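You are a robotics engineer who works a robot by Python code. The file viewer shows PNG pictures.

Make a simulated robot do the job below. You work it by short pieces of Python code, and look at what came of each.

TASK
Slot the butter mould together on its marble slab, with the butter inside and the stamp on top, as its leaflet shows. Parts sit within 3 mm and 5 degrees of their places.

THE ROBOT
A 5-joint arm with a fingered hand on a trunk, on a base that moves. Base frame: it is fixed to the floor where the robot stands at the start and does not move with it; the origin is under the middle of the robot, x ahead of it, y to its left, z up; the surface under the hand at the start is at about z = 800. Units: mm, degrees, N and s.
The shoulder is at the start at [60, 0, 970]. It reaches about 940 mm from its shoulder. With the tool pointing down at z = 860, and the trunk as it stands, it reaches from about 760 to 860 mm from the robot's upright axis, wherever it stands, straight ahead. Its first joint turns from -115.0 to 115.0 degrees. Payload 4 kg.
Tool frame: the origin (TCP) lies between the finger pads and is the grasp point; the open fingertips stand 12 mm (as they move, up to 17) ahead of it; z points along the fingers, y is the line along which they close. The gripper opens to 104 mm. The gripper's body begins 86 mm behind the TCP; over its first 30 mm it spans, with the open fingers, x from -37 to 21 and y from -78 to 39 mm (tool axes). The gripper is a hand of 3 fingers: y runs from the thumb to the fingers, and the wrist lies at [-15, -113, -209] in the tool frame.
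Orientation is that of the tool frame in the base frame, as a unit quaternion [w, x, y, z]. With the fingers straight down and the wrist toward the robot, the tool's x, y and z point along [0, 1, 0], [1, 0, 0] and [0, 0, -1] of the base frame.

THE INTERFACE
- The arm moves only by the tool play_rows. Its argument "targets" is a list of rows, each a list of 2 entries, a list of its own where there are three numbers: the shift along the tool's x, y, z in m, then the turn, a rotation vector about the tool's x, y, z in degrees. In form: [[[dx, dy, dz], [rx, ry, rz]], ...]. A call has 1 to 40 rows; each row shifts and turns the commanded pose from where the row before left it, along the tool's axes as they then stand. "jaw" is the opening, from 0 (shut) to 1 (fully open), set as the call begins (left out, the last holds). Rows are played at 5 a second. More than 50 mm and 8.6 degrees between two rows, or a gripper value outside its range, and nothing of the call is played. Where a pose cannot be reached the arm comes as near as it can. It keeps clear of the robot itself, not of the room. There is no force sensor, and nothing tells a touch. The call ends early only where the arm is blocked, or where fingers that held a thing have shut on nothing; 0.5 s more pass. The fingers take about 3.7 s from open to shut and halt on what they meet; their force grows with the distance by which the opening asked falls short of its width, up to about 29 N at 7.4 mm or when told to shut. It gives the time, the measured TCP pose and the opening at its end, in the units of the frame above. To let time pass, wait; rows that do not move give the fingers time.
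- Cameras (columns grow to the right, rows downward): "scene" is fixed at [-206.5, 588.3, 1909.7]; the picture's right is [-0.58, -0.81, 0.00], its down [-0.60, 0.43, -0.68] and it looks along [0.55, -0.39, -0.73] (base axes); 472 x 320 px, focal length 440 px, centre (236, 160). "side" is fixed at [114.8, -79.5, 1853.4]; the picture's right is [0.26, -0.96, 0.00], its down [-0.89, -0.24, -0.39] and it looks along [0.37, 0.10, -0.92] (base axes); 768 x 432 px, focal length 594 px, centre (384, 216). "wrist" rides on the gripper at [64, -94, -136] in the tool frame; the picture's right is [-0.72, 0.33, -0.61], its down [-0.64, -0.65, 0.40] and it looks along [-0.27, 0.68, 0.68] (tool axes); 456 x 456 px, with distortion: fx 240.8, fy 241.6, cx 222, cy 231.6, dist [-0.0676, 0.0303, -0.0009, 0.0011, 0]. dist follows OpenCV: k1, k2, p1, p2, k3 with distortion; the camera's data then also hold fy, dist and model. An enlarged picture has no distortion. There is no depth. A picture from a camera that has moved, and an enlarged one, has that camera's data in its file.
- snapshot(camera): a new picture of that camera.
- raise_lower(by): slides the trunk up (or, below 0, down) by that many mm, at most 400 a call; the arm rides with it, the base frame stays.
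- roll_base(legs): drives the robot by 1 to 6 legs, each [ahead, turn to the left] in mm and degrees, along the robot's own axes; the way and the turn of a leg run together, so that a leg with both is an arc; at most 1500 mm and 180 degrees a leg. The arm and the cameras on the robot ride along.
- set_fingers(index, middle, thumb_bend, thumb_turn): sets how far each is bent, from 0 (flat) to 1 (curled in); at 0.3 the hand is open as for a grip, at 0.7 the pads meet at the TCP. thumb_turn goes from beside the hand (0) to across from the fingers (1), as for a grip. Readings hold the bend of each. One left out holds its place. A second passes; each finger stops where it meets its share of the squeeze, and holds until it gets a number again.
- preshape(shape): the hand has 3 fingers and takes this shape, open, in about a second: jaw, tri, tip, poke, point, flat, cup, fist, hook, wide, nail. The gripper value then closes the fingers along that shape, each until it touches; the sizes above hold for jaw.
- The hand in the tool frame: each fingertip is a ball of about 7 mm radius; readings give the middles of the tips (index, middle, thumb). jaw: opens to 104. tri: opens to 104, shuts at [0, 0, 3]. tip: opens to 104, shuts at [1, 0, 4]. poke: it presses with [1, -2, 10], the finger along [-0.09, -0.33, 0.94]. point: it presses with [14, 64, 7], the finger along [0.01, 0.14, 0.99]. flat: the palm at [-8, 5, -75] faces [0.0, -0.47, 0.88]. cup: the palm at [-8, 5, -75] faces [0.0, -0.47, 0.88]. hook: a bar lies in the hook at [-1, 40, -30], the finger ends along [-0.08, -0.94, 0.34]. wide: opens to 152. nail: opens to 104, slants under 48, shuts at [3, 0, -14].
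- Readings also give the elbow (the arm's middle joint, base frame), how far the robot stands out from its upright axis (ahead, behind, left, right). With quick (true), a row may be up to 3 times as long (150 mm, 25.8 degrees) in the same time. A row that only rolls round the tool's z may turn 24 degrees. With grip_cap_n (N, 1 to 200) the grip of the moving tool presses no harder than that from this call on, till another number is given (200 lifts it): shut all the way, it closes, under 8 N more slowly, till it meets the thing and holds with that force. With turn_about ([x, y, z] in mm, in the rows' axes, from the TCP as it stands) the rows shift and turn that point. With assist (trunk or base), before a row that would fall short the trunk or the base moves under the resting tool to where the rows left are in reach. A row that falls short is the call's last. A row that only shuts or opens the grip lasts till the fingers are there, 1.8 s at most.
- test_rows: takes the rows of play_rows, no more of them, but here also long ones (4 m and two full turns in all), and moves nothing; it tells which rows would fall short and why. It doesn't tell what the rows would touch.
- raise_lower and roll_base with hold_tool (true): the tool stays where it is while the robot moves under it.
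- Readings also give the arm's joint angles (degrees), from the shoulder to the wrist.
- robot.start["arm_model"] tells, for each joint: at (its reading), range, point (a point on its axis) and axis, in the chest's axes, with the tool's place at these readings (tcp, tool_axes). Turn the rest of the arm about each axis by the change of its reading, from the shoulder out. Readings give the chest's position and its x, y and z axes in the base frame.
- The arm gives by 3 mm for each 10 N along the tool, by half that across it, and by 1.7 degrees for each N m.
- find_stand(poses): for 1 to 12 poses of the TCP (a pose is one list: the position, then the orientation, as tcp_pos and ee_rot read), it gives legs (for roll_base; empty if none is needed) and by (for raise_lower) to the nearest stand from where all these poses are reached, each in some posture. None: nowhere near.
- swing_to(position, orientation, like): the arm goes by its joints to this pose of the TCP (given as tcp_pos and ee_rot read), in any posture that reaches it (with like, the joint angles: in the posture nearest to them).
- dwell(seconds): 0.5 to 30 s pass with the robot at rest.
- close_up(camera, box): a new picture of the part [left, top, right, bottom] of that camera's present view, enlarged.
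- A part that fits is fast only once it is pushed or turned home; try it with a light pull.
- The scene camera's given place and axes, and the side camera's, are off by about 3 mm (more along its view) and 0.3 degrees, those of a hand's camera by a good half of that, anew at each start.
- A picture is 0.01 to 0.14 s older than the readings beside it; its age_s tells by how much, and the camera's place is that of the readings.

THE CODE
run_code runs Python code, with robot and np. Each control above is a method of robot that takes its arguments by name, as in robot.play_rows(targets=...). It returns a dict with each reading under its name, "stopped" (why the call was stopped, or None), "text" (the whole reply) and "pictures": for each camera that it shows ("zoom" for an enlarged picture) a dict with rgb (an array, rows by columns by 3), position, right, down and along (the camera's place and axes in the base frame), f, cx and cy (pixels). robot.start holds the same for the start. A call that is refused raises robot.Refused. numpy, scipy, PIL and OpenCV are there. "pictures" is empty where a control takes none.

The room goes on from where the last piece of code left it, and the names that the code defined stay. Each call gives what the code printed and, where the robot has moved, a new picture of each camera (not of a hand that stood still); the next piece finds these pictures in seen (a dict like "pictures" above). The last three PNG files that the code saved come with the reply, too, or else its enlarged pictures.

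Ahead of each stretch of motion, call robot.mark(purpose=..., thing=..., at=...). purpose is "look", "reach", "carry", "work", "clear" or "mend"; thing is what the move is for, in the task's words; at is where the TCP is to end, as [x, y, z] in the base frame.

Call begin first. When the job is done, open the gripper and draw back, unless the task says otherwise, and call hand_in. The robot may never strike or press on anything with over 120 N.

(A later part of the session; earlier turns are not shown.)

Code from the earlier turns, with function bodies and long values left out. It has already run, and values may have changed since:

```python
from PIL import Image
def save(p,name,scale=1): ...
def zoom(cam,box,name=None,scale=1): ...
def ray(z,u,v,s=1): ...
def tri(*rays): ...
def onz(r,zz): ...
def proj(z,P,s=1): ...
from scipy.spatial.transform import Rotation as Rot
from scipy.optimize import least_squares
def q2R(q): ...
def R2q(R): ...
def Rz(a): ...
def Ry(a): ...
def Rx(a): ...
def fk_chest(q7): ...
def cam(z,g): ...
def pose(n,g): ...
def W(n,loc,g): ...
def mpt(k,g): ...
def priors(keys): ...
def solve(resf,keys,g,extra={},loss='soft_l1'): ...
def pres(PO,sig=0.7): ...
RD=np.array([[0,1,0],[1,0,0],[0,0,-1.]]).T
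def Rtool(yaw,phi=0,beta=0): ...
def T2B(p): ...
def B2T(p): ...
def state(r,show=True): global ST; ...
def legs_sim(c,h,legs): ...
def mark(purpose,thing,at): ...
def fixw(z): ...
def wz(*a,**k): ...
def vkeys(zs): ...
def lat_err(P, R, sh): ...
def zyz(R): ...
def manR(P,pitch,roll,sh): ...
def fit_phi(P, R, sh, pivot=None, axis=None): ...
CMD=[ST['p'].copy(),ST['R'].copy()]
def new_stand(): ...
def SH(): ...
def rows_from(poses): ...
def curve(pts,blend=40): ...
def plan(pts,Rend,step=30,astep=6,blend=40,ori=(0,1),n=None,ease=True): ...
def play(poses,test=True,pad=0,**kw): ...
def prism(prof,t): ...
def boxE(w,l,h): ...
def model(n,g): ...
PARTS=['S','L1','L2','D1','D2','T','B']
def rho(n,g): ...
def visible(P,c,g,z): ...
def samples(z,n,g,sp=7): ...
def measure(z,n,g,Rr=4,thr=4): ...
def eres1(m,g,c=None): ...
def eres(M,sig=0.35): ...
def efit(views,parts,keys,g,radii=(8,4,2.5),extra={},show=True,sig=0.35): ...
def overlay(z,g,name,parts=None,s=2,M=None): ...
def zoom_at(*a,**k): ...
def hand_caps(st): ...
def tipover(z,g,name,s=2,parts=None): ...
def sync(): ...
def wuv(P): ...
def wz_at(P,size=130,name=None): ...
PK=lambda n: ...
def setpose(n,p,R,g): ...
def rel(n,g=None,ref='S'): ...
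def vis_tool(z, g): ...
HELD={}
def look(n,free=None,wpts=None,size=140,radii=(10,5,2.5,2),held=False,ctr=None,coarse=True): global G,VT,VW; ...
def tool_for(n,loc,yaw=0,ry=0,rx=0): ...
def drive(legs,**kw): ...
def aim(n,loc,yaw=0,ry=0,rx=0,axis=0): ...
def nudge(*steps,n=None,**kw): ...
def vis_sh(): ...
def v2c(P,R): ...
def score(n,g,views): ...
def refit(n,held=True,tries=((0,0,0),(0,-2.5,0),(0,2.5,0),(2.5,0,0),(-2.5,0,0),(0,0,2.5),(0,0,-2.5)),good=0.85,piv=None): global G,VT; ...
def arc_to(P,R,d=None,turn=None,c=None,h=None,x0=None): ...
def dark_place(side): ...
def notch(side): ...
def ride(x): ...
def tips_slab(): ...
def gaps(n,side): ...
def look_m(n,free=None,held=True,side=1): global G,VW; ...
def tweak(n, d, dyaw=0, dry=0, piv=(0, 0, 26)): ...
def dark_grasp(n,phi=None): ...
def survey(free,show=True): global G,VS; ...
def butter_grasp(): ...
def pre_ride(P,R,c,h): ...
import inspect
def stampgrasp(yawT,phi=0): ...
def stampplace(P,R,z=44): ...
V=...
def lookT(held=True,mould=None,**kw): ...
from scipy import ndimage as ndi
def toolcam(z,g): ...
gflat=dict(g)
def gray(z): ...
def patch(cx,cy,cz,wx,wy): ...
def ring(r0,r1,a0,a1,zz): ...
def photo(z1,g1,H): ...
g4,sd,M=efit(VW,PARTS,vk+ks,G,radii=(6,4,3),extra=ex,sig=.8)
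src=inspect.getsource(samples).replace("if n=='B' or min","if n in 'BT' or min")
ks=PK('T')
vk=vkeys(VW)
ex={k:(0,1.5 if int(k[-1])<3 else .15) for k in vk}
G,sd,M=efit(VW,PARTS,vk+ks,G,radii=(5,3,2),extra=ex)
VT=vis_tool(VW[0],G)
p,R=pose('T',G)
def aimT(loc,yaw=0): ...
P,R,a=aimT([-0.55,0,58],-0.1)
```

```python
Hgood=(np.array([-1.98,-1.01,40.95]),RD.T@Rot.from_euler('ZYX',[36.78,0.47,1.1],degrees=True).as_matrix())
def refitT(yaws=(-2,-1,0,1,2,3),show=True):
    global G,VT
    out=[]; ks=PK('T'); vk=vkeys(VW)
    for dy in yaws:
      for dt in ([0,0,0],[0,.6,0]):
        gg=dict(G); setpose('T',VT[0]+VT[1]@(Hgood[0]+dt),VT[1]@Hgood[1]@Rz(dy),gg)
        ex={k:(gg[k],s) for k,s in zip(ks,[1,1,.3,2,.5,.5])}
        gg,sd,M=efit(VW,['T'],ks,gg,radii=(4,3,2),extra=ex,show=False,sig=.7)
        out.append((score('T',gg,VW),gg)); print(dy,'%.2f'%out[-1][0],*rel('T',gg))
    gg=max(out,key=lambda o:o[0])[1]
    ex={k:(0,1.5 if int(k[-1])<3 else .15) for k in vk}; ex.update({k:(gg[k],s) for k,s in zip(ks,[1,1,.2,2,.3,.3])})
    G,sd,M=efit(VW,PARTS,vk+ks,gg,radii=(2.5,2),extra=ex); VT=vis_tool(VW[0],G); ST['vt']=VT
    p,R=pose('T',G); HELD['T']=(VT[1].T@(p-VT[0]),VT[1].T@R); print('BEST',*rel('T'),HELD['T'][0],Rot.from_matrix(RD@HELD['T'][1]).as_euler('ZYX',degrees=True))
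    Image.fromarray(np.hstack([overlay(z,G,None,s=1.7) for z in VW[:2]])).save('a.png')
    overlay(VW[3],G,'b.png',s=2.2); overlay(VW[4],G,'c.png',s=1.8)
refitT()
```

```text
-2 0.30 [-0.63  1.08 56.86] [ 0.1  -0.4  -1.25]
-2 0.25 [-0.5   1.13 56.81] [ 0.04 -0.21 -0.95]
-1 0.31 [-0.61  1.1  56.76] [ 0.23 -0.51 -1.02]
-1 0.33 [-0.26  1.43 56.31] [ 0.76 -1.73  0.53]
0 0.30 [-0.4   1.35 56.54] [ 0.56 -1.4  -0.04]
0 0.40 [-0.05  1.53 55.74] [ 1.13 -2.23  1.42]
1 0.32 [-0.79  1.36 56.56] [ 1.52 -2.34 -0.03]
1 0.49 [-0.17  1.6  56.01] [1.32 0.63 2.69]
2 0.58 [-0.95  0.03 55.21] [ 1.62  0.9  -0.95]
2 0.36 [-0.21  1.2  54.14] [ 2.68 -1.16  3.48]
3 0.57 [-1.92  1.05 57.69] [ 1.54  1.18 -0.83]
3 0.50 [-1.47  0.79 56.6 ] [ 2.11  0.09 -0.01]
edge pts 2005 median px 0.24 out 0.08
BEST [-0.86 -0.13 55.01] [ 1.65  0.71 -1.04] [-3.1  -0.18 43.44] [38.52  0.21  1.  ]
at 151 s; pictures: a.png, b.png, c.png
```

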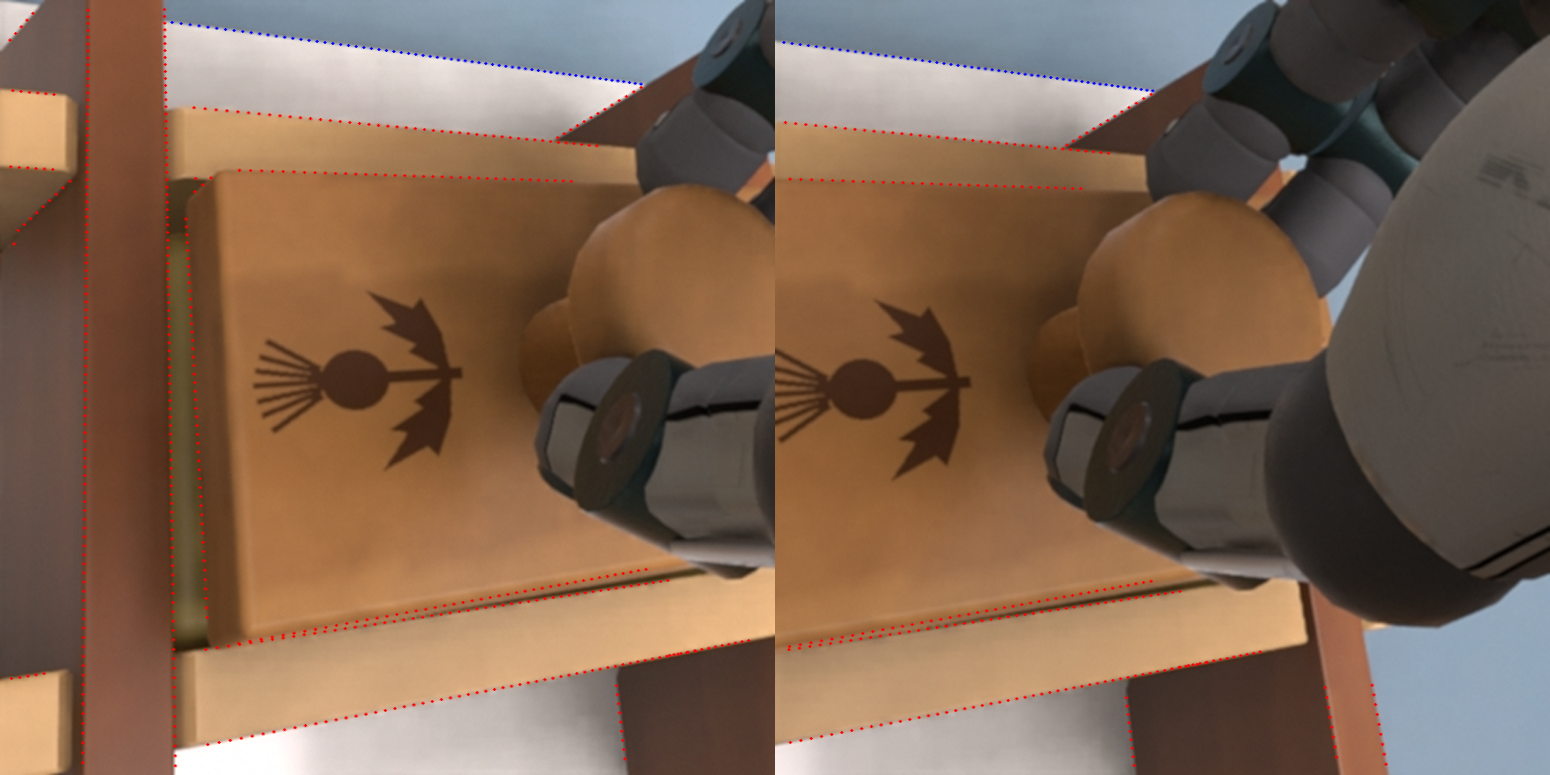

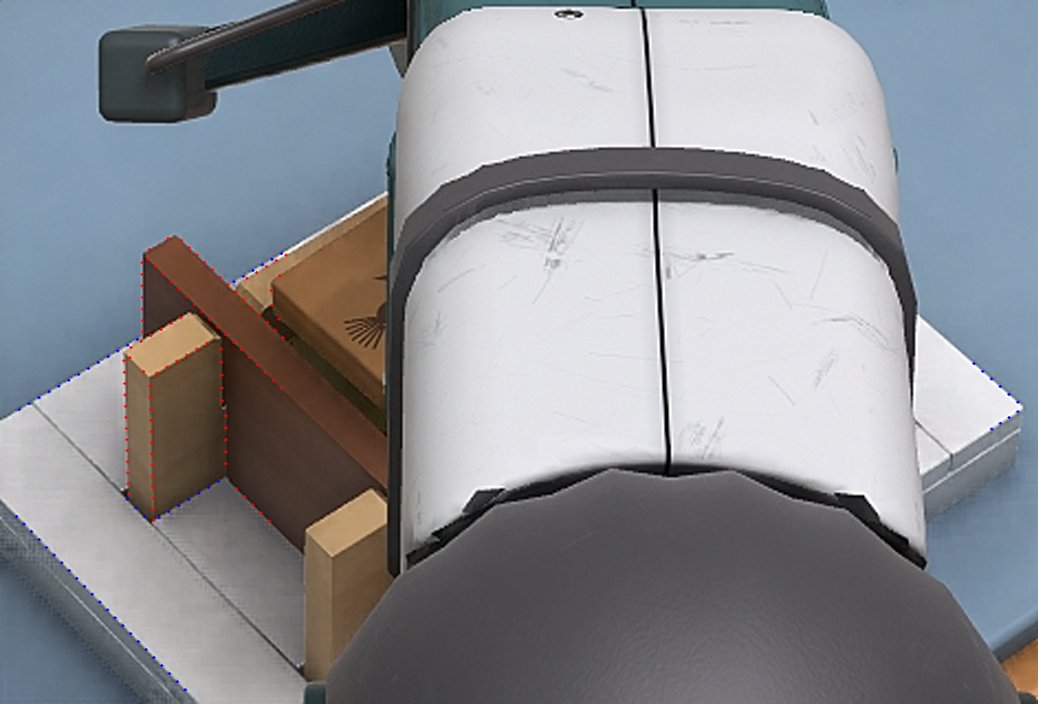

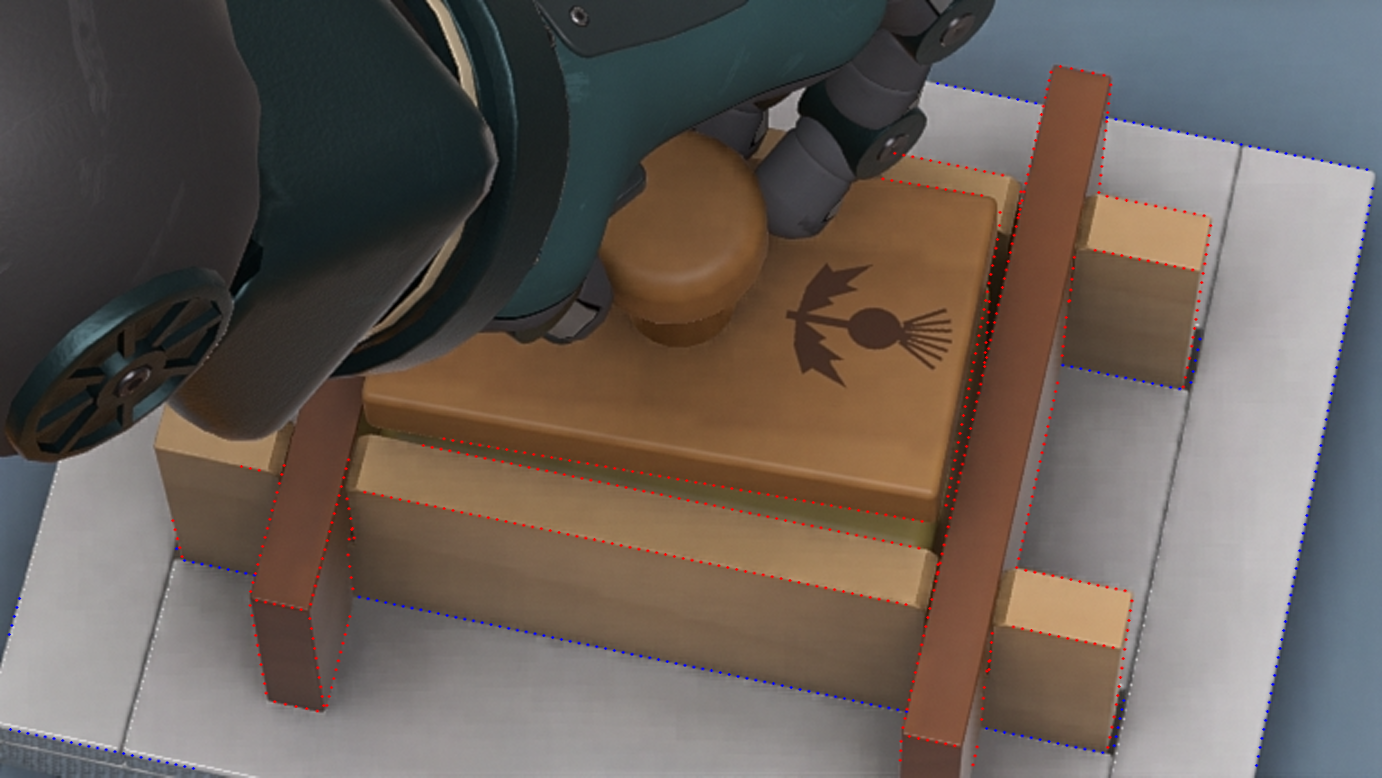

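```python
gf=dict(gflat); gf.update(TL=94,TW=54,TH=12,rhoT=1.8); ks=['Tx','Ty','Ta']
gf,sd,M=efit(V,['T'],ks,gf,radii=(4,2),extra={k:(gf[k],3) for k in ks}); print(*rel('T',gf))
TP=[patch(0,37,12,6,7),patch(0,23,12,13,6)]
def samp(z,gg,Q,sig):
    p,R=pose('T',gg); I=ndi.gaussian_filter(np.log(z['rgb'][...,0].astype(float)+20),sig) if ('I',sig) not in z else z['I',sig]; z['I',sig]=I
    return ndi.map_coordinates(I,(proj(cam(z,gg),p+Q@R.T)-0.5)[:,::-1].T,order=1,mode='nearest')
def thistle(gg,views,prior=(.4,.4)):
    ks=PK('T'); x0=np.array([gg[k] for k in ks]); x=x0.copy()
    for sig in (4,2,1):
        ref=[samp(V[0],gf,Q,sig) for Q in TP]
        def res(x):
            g_=dict(gg); g_.update(zip(ks,x)); out=[]
            for z,s in views:
                for Q,a in zip(TP,ref):
                    b=samp(z,g_,Q*[s,s,1],sig); A=np.c_[a,np.ones(len(a)),Q[:,0],Q[:,1]]; e=b-A@np.linalg.lstsq(A,b,rcond=None)[0]; out.append(e/b.std()/np.sqrt(len(a))*20)
            return np.concatenate(out+[(x[4:]-x0[4:])/np.array(prior)])
        s_=least_squares(res,x,jac=lambda x:np.array([(res(x+d*.05)-res(x-d*.05))/.1 for d in np.eye(6)]).T); x=s_.x
    g_=dict(gg); g_.update(zip(ks,x)); p,R=pose('T',g_)
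    print('thistle',*rel('T',g_),'cost %.1f'%s_.cost,'in hand',VT[1].T@(p-VT[0]),'score %.2f'%score('T',g_,VW)); return g_
g5=thistle(G,[(VW[0],1),(VW[4],-1)])
g6=thistle(G,[(VW[0],1),(VW[4],-1)],prior=(3,3))
Image.fromarray(np.hstack([overlay(z,g5,None,s=1.7) for z in VW[:2]])).save('a.png')
overlay(VW[3],g5,'b.png',s=2.2); overlay(VW[4],g5,'c.png',s=1.8)
```

```text
edge pts 191 median px 0.19 out 0.01
[  -7.6  -174.23  -21.42] [41.27  0.    0.  ]
thistle [-1.42  0.37 56.91] [ 1.46  0.77 -1.45] cost 16.6 in hand [-3.1  -0.9  41.52] score 0.43
thistle [-1.66  0.07 57.28] [ 1.08  1.13 -2.51] cost 14.6 in hand [-3.49 -0.9  41.17] score 0.52
at 151 s; pictures: a.png, b.png, c.png
```

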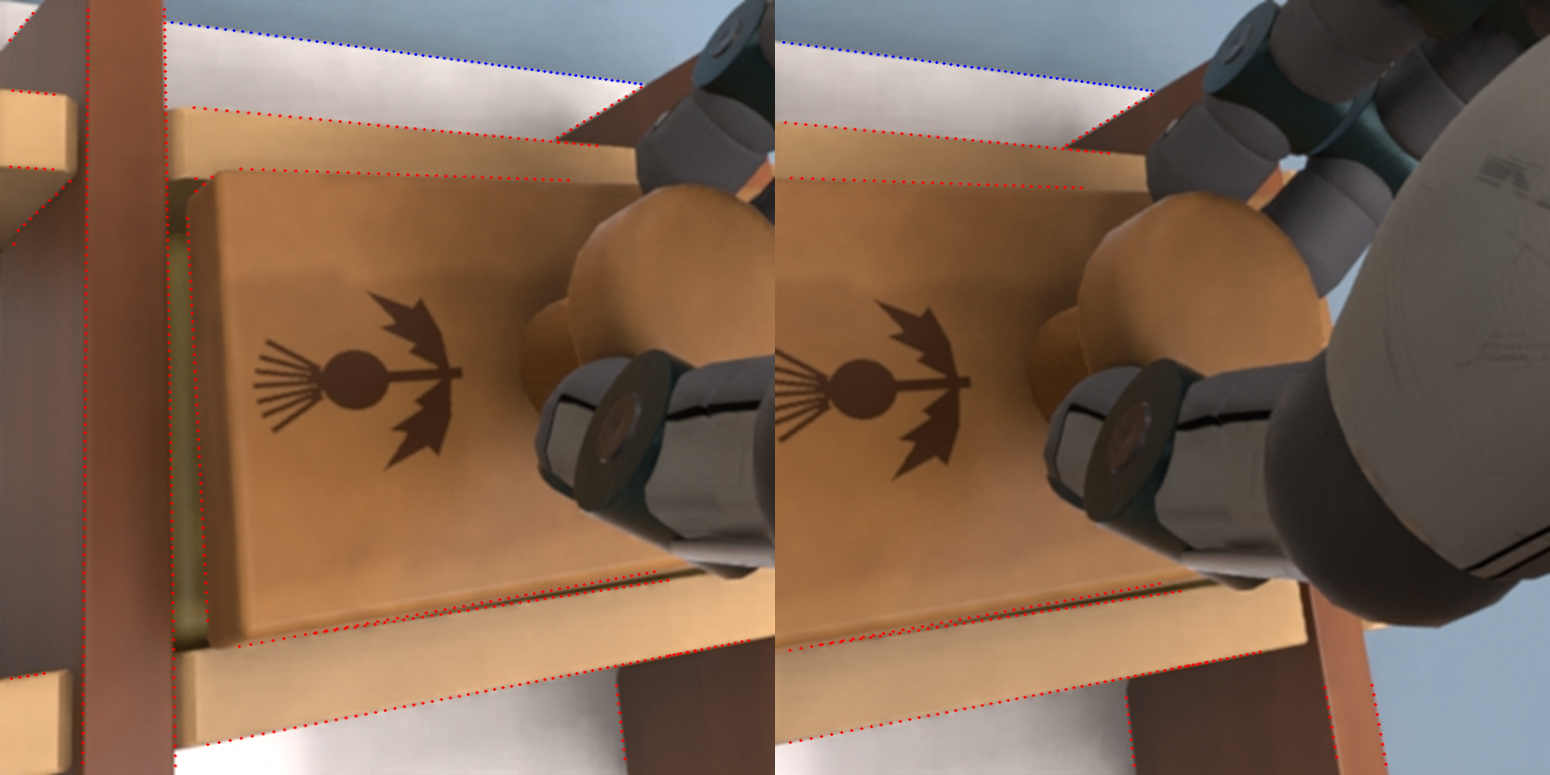

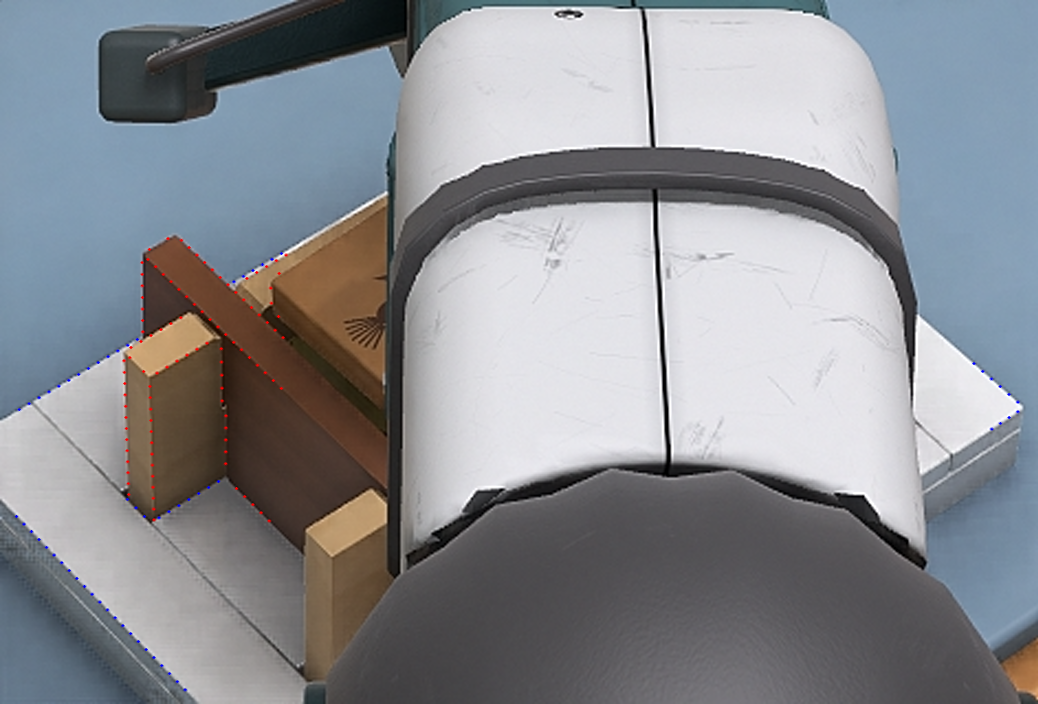

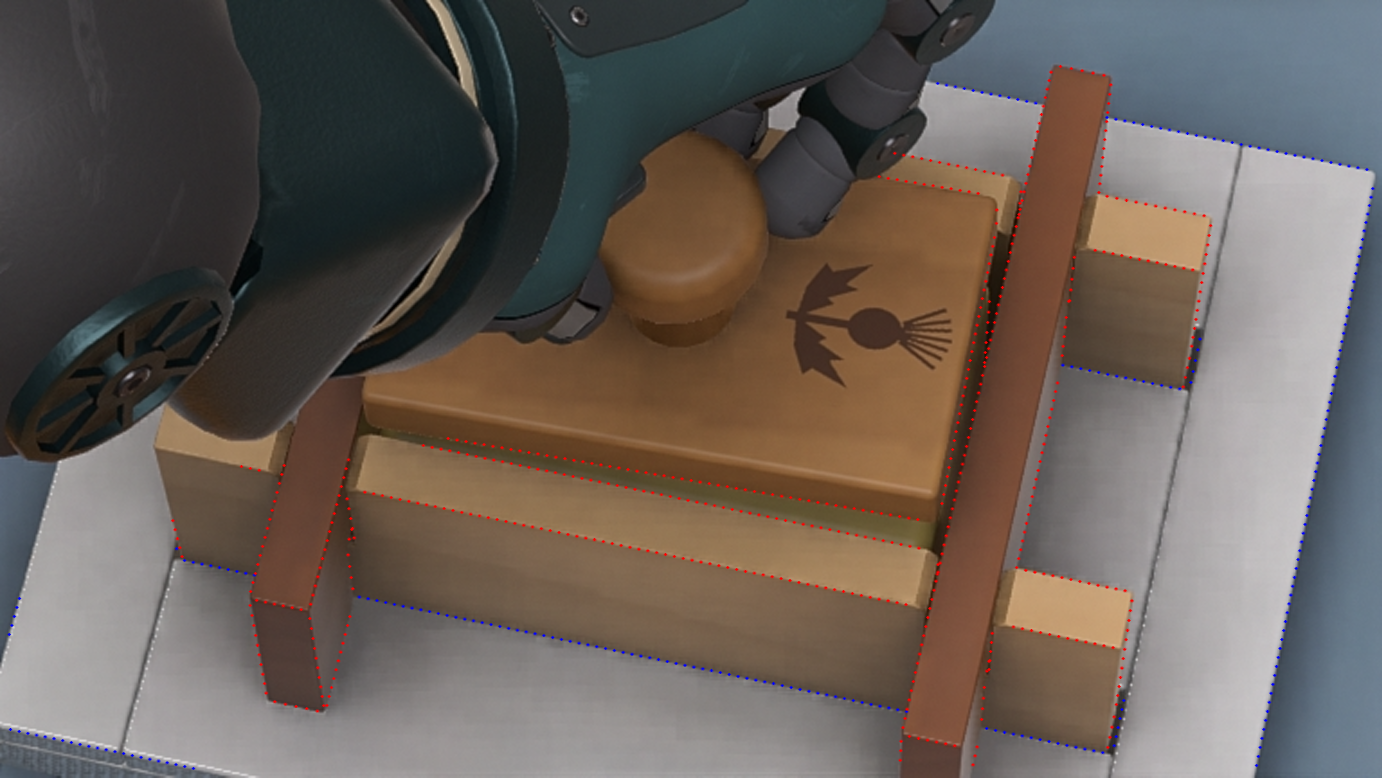

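```python
G=g5; p,R=pose('T',G); HELD['T']=(VT[1].T@(p-VT[0]),VT[1].T@R); Hgood=HELD['T']
def lookT2():
    global G
    setpose('T',ST['p']+ST['R']@HELD['T'][0],ST['R']@HELD['T'][1],G); H=HELD['T']
    pt=[x for x in PARTS]; 
    look('T',free=[],held=False,size=125,wpts=[W('T',[0,25,10],G),W('T',[0,-15,10],G),W('S',[-20,55,35],G)],ctr=W('S',[0,0,55],G))
    setpose('T',VT[0]+VT[1]@H[0],VT[1]@H[1],G); print('expected',*rel('T'))
    G=thistle(G,[(VW[0],1),(VW[4],-1)]); p,R=pose('T',G); HELD['T']=(VT[1].T@(p-VT[0]),VT[1].T@R)
    Image.fromarray(np.hstack([overlay(z,G,None,s=1.7) for z in VW[:2]])).save('a.png')
    overlay(VW[3],G,'b.png',s=2.2); overlay(VW[4],G,'c.png',s=1.8)
P,R,a=aimT([-0.5,0,49.5],0.25); print(B2T(P-CMD[0]))
mark('carry','stamp',P-[0,0,5.5])
r=play([(P+[0,0,6.5],R),(P+[0,0,5],R),(P+[0,0,2.5],R),(P,R)])
lookT2()
```

```text
forced lean -0.75
[ 0.78 -1.06 -7.35]
t 152.4 stopped: None | tcpT [488.28  14.56 926.1 ] yaw/pitch/roll T [-38.15  -0.75  -1.04] grip 21.2 q [100.9, 17.0, 0.0, 103.7, 0.0, 21.4, -1.8]
   baseT [  7.22 317.82 968.96] headT 61.31 shT [ 36.02 370.46 968.96] | chest [  6.41 316.99 969.6 ] odo [-8.5, 316.2, 64.1] tips [[5.7, 17.0, 3.9], [-10.7, 17.1, 4.3], [1.1, -20.7, 2.7]]
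   rows 4 meas-cmd T [-1.74 -0.55 -0.63] [ 0.03 -0.18 -0.  ]
edge pts 1867 median px 0.21 out 0.08
vision-reading T [ 1.47 -0.19 -0.18] [-0.19 -0.13  0.14]
in hand [-3.8  -2.34 41.34] [38.21  0.41  0.78]
expected [-0.47 -0.99 49.97] [ 0.18  0.19 -0.89]
thistle [-0.47 -1.13 50.  ] [ 0.15  0.28 -1.23] cost 15.9 in hand [-3.22 -0.81 41.5 ] score 0.44
at 152 s; pictures: scene, wrist, side, a.png, b.png, c.png
```

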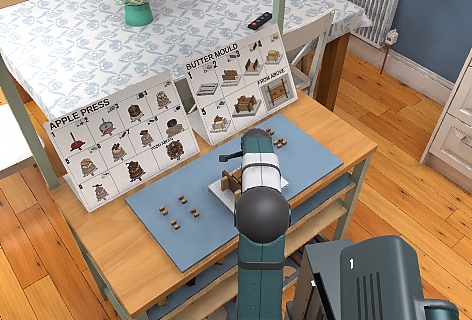

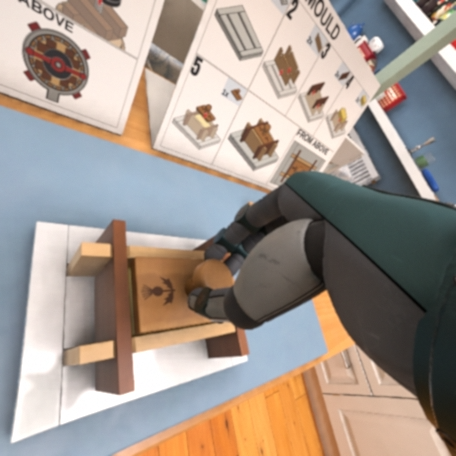

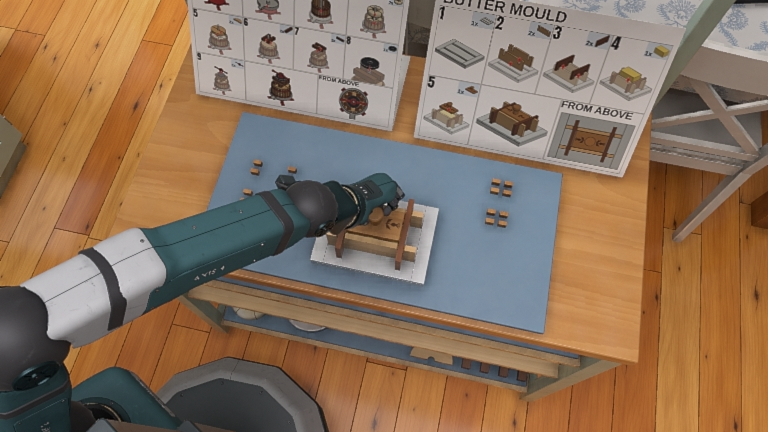

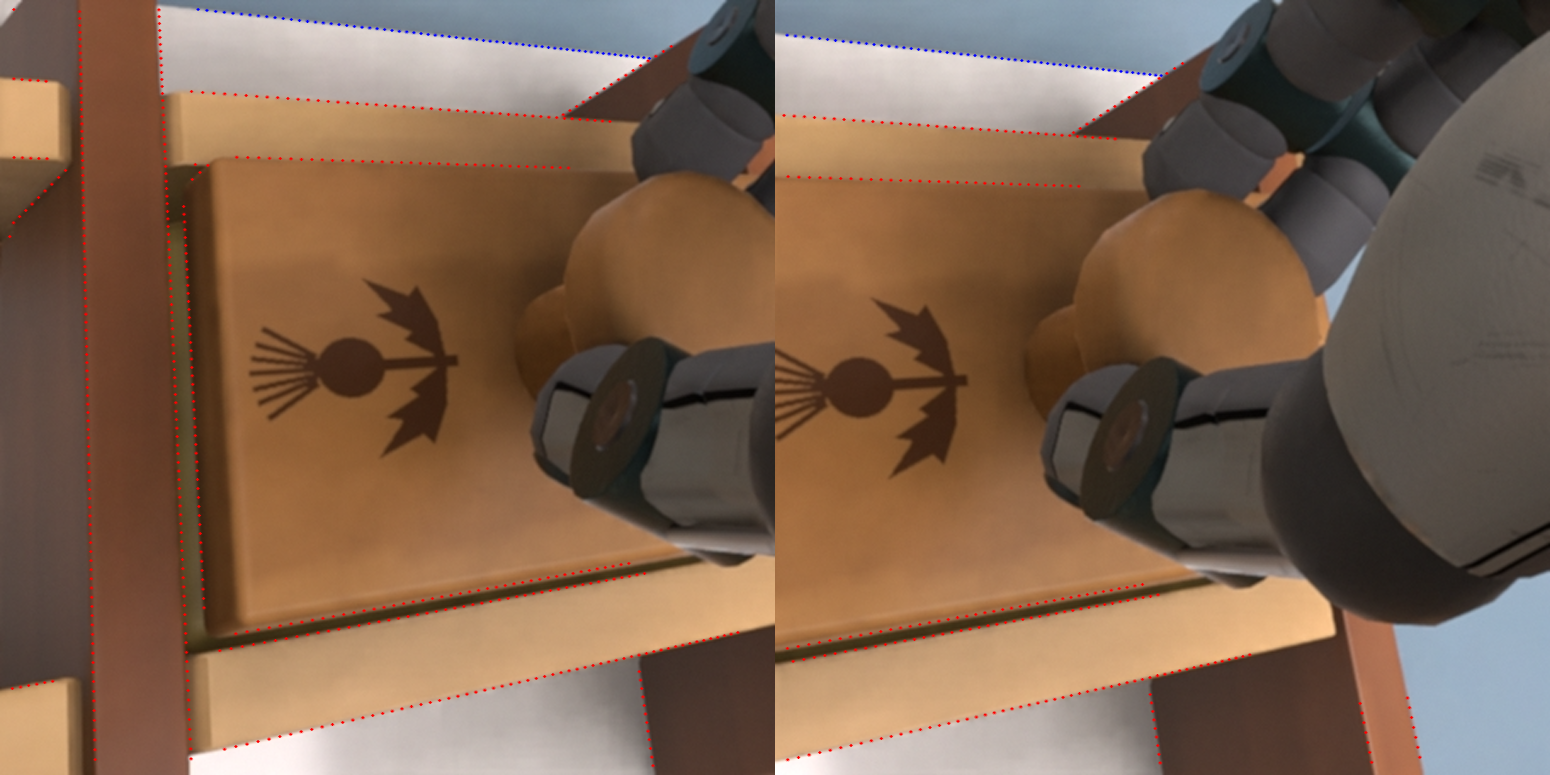

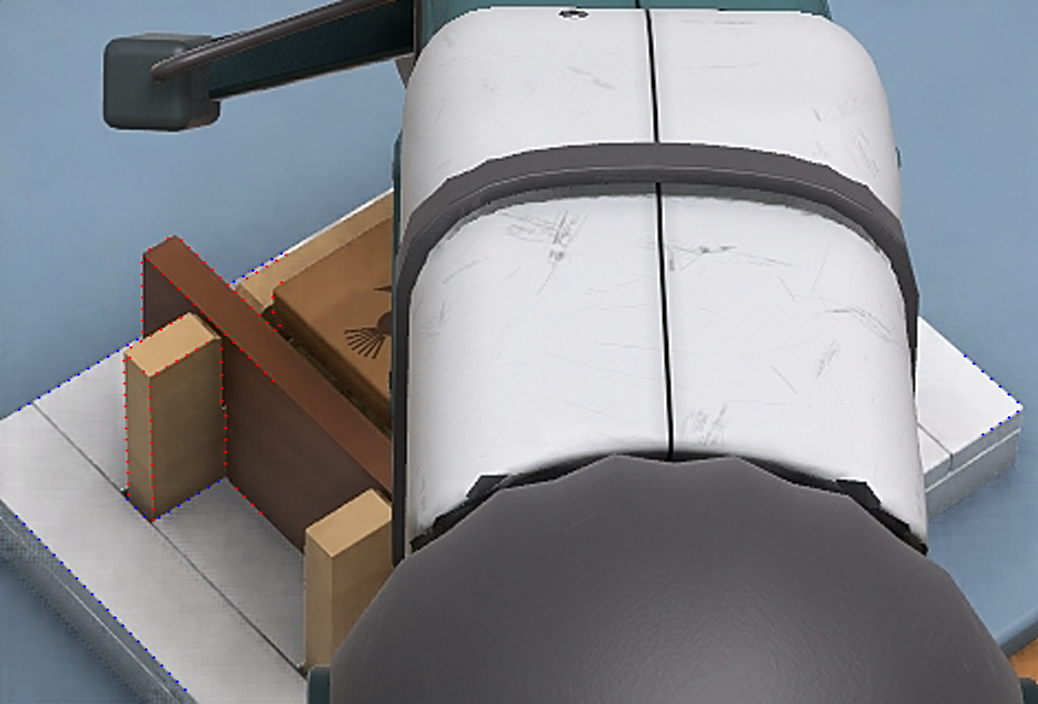

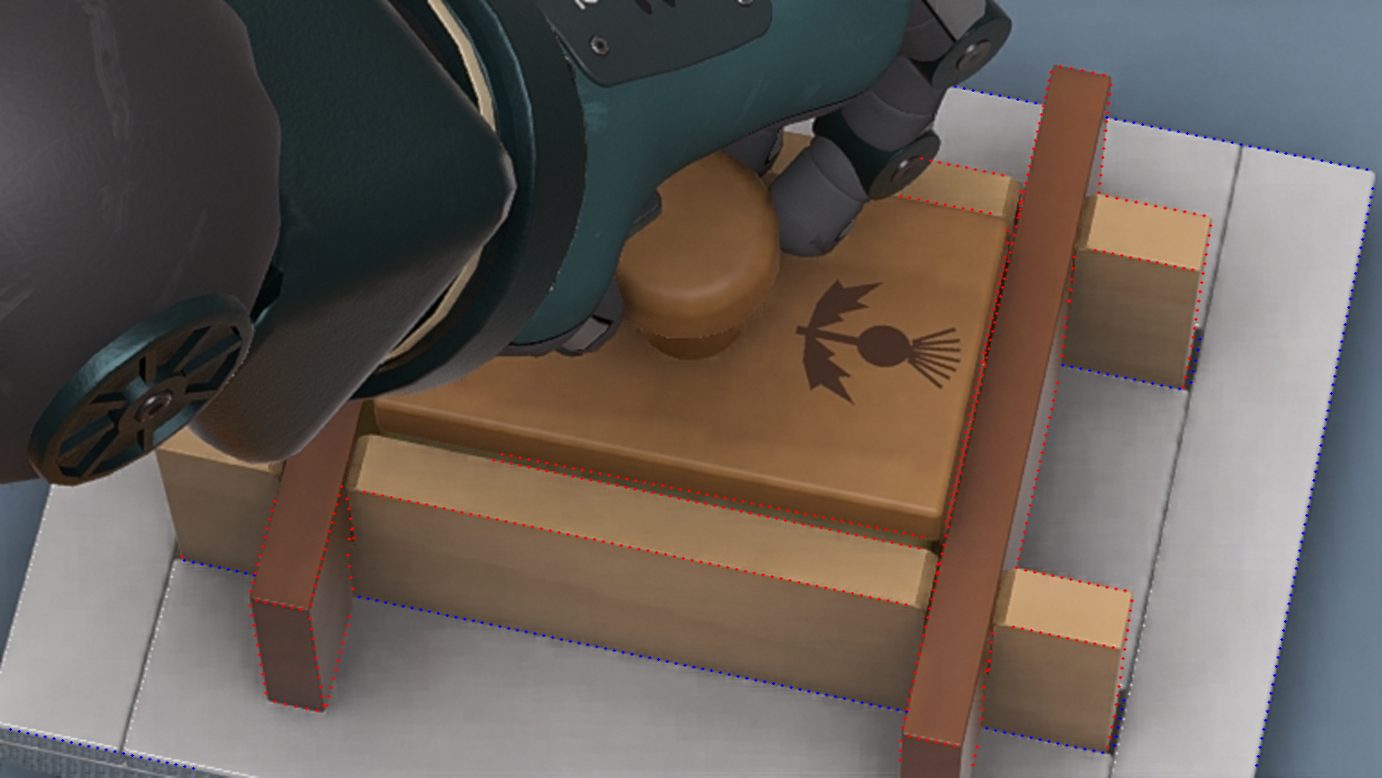

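```python
P=CMD[0]+T2B([0.1,0.7,-6.5]); R=CMD[1]
mark('carry','stamp',P)
r=nudge([0.1,0.7,-2],[0,0,-4.5],n=4,ease=False)
lookT2()
```

```text
t 153.5 stopped: None | tcpT [488.21  15.16 920.2 ] yaw/pitch/roll T [-38.15  -0.81  -0.93] grip 21.2 q [100.9, 17.4, 0.0, 104.3, 0.0, 20.4, -1.7]
   baseT [  7.03 317.42 969.63] headT 61.39 shT [ 35.76 370.1  969.63] | chest [  6.22 317.1  969.6 ] odo [-8.5, 316.2, 64.1] tips [[5.7, 17.0, 3.9], [-10.7, 17.1, 4.3], [1.1, -20.7, 2.7]]
   rows 4 meas-cmd T [-1.91 -0.65 -0.03] [ 0.07 -0.28 -0.06]
edge pts 1776 median px 0.22 out 0.06
vision-reading T [ 1.67 -0.22 -0.67] [-0.18 -0.09  0.16]
in hand [-4.02 -2.38 40.83] [38.16  0.46  0.42]
expected [-0.29 -0.51 43.6 ] [ 0.17  0.22 -1.16]
thistle [-0.15  0.23 44.58] [-0.25  0.2  -1.01] cost 19.2 in hand [-2.56 -1.14 40.51] score 0.68
at 153 s; pictures: scene, wrist, side, a.png, b.png, c.png
```

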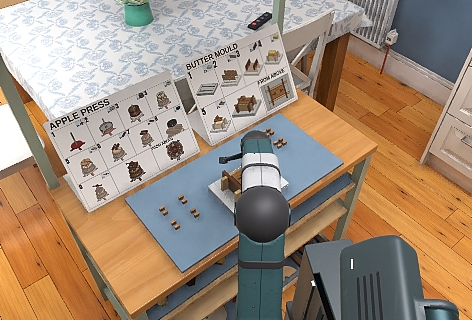

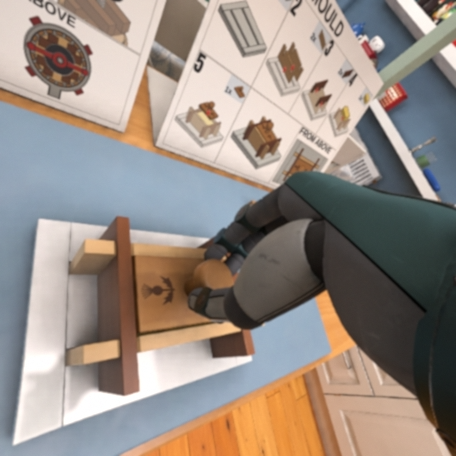

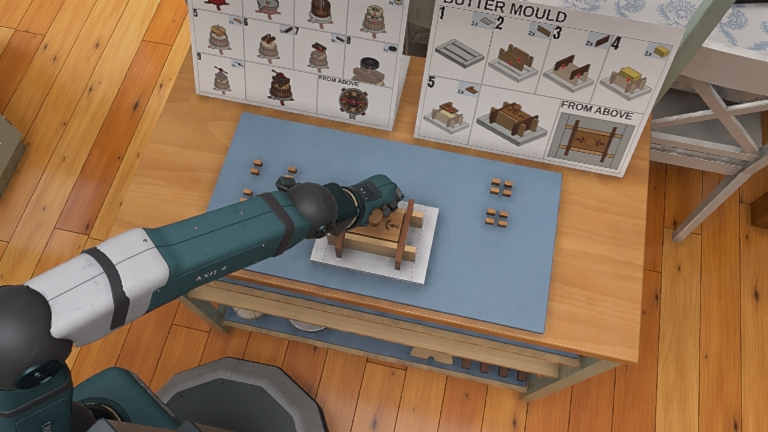

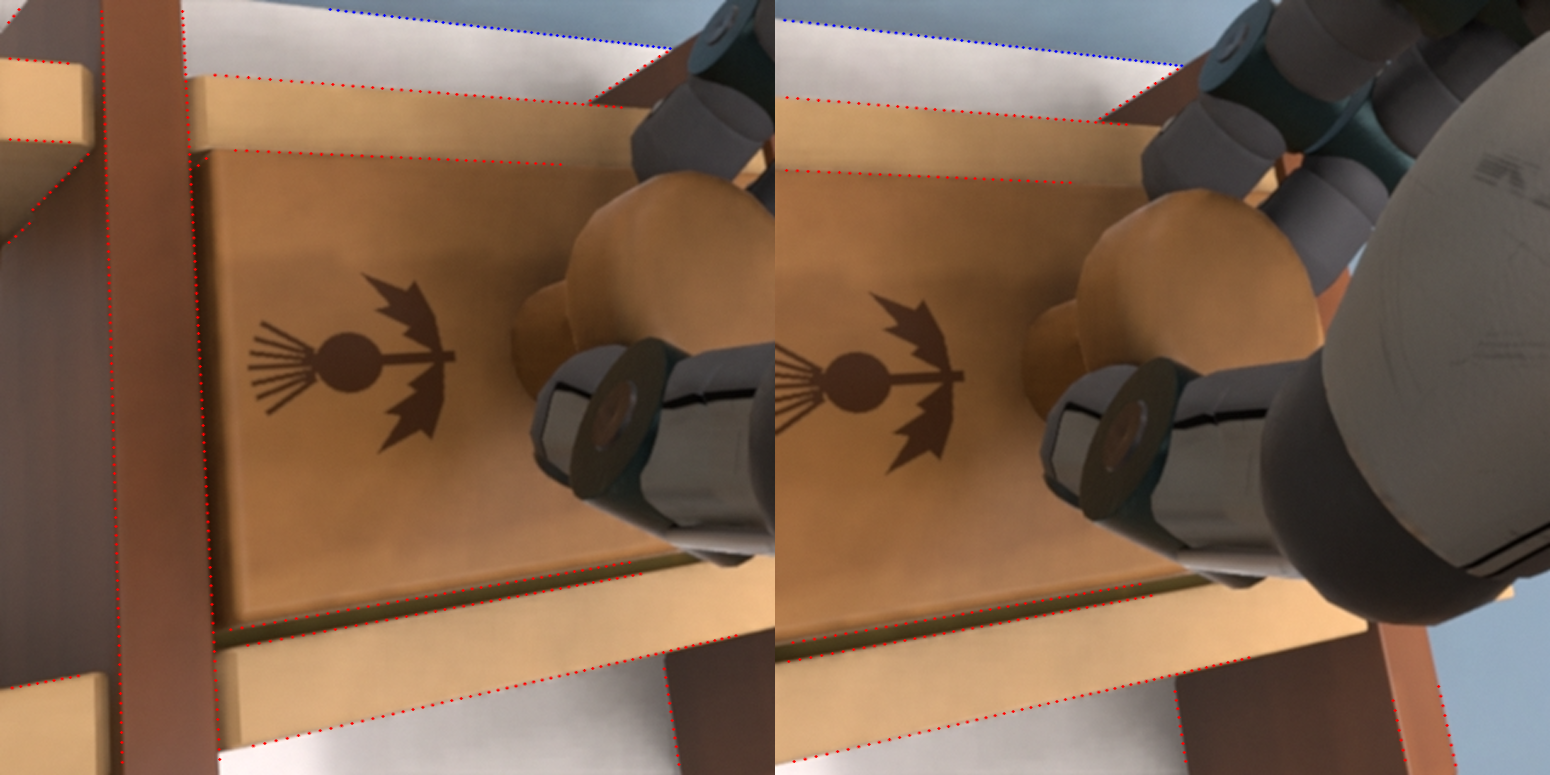

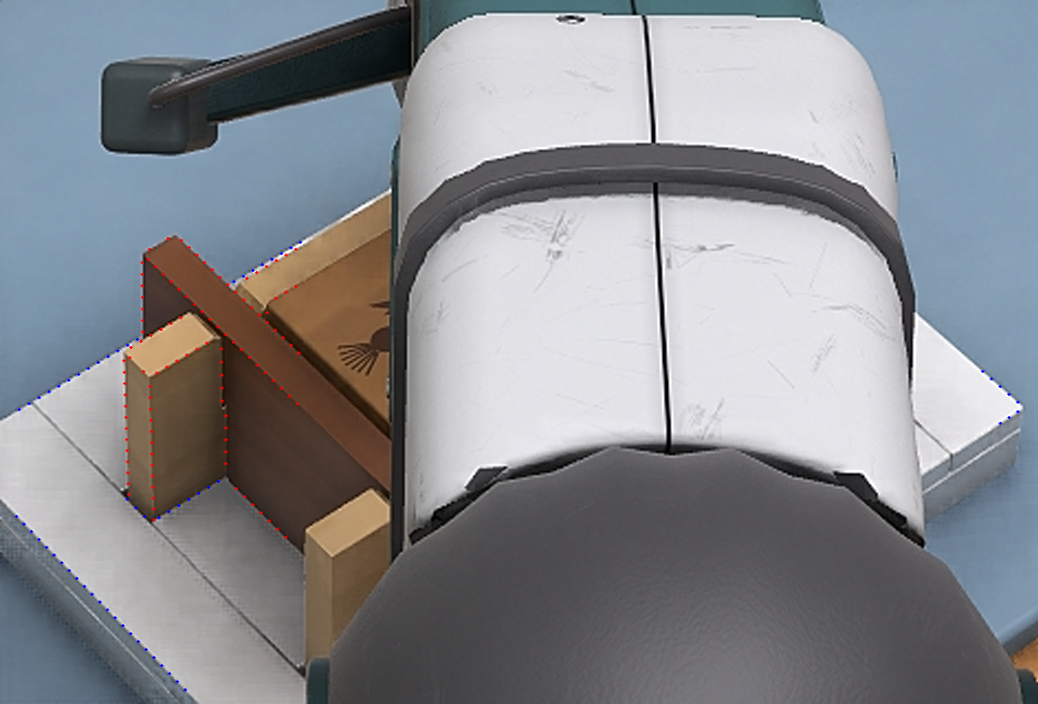

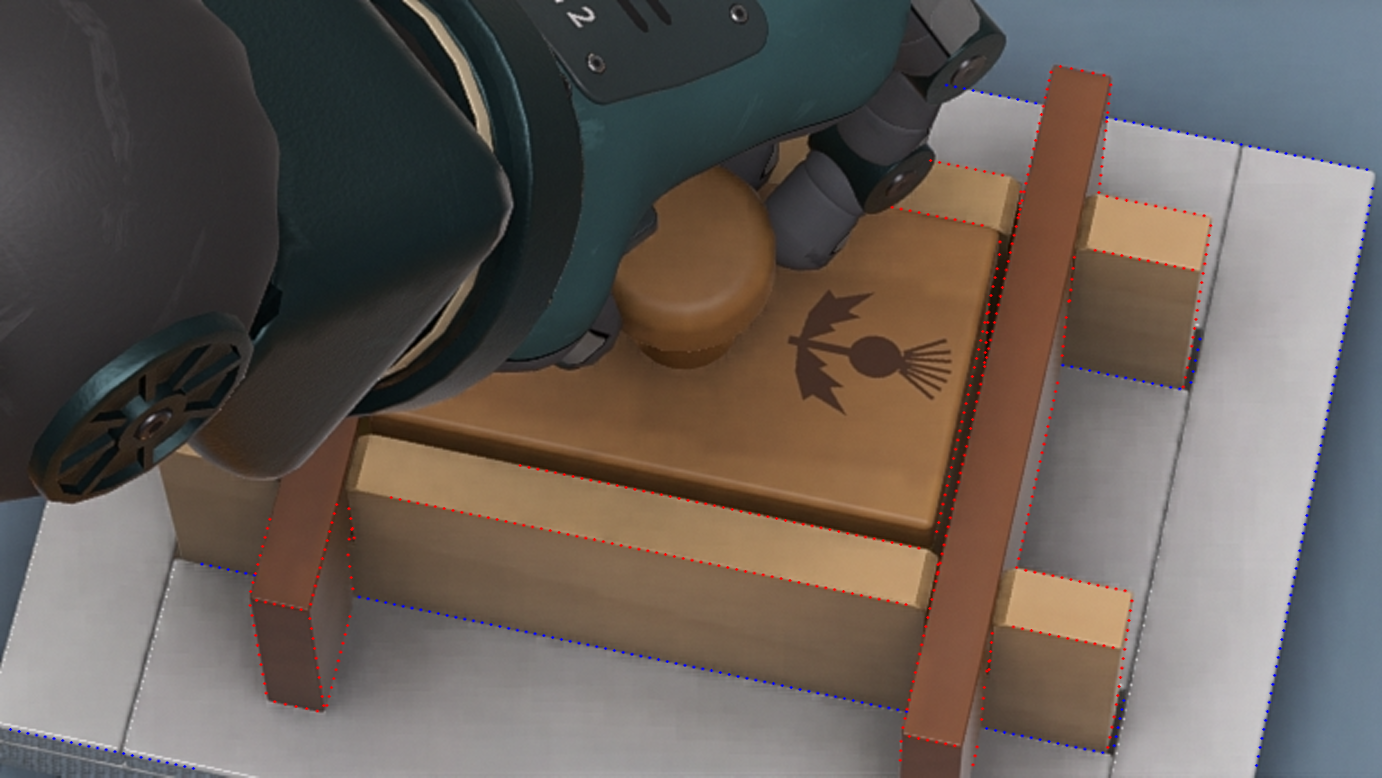

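```python
Pend=T2B([490,200,1010.])
mark('clear','stamp',Pend)
r=play([],test=False,pad=1,jaw=0.45)
Rend=manR(Pend,zyz(CMD[1])[1],0,SH())
r=play(plan([CMD[0]+[0,0,55],Pend],Rend,step=35,blend=28),jaw=0.8)
survey(['L1','L2','D1','D2','T'])
```

```text
t 154.7 stopped: None | tcpT [489.09  16.62 919.5 ] yaw/pitch/roll T [-38.    -0.75  -1.04] grip 45.6 q [100.9, 17.5, 0.0, 104.4, 0.0, 20.4, -1.7]
   baseT [  7.65 317.14 970.69] headT 61.54 shT [ 36.24 369.89 970.69] | chest [  6.41 316.99 969.6 ] odo [-8.5, 316.2, 64.1] tips [[6.0, 31.0, 4.6], [-11.0, 30.3, 4.7], [-0.1, -32.5, 3.1]]
   rows 1 meas-cmd T [-1.04  0.81 -0.73] [ 0.03 -0.18  0.09]
t 156.9 stopped: None | tcpT [ 489.21  197.05 1010.1 ] yaw/pitch/roll T [-22.31  -0.69  -0.21] grip 85.0 q [84.1, -2.2, 0.0, 113.3, 0.0, 31.4, -0.3]
   baseT [  8.07 316.07 970.49] headT 61.55 shT [ 36.65 368.82 970.49] | chest [  6.31 316.99 969.6 ] odo [-8.5, 316.2, 64.1] tips [[6.4, 48.2, 4.3], [-11.2, 48.3, 3.7], [0.6, -49.6, 3.1]]
   rows 9 meas-cmd T [-0.79 -2.95  0.1 ] [-0.21  0.04  0.03]
edge pts 1186 median px 0.11 out 0.03
L1 rel slab [32.91  0.06 -7.75] [-0.1   0.08 -0.2 ] sd [0.18 0.05 0.19 0.05 0.1  0.21] score 0.85
L2 rel slab [-33.65   0.    -7.55] [ 0.01 -0.38  0.02] sd [0.13 0.05 0.09 0.03 0.07 0.13] score 0.93
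D1 rel slab [ -0.64 -53.69   0.42] [89.94  0.03 -0.08] sd [0.04 0.02 0.04 0.02 0.05 0.03] score 0.92
D2 rel slab [  0.74  55.68 -14.67] [90.53  0.37  2.72] sd [2.   0.84 2.8  0.24 1.33 0.57] score 0.87
T rel slab [ 0.2   0.97 43.93] [-0.89  1.5  -1.89] sd [0.05 0.02 0.1  0.07 0.17 0.24] score 0.76
slab moved [-0.07, 0.0, 0.01]
at 157 s; pictures: scene, wrist, side, s1.png, s2.png
```

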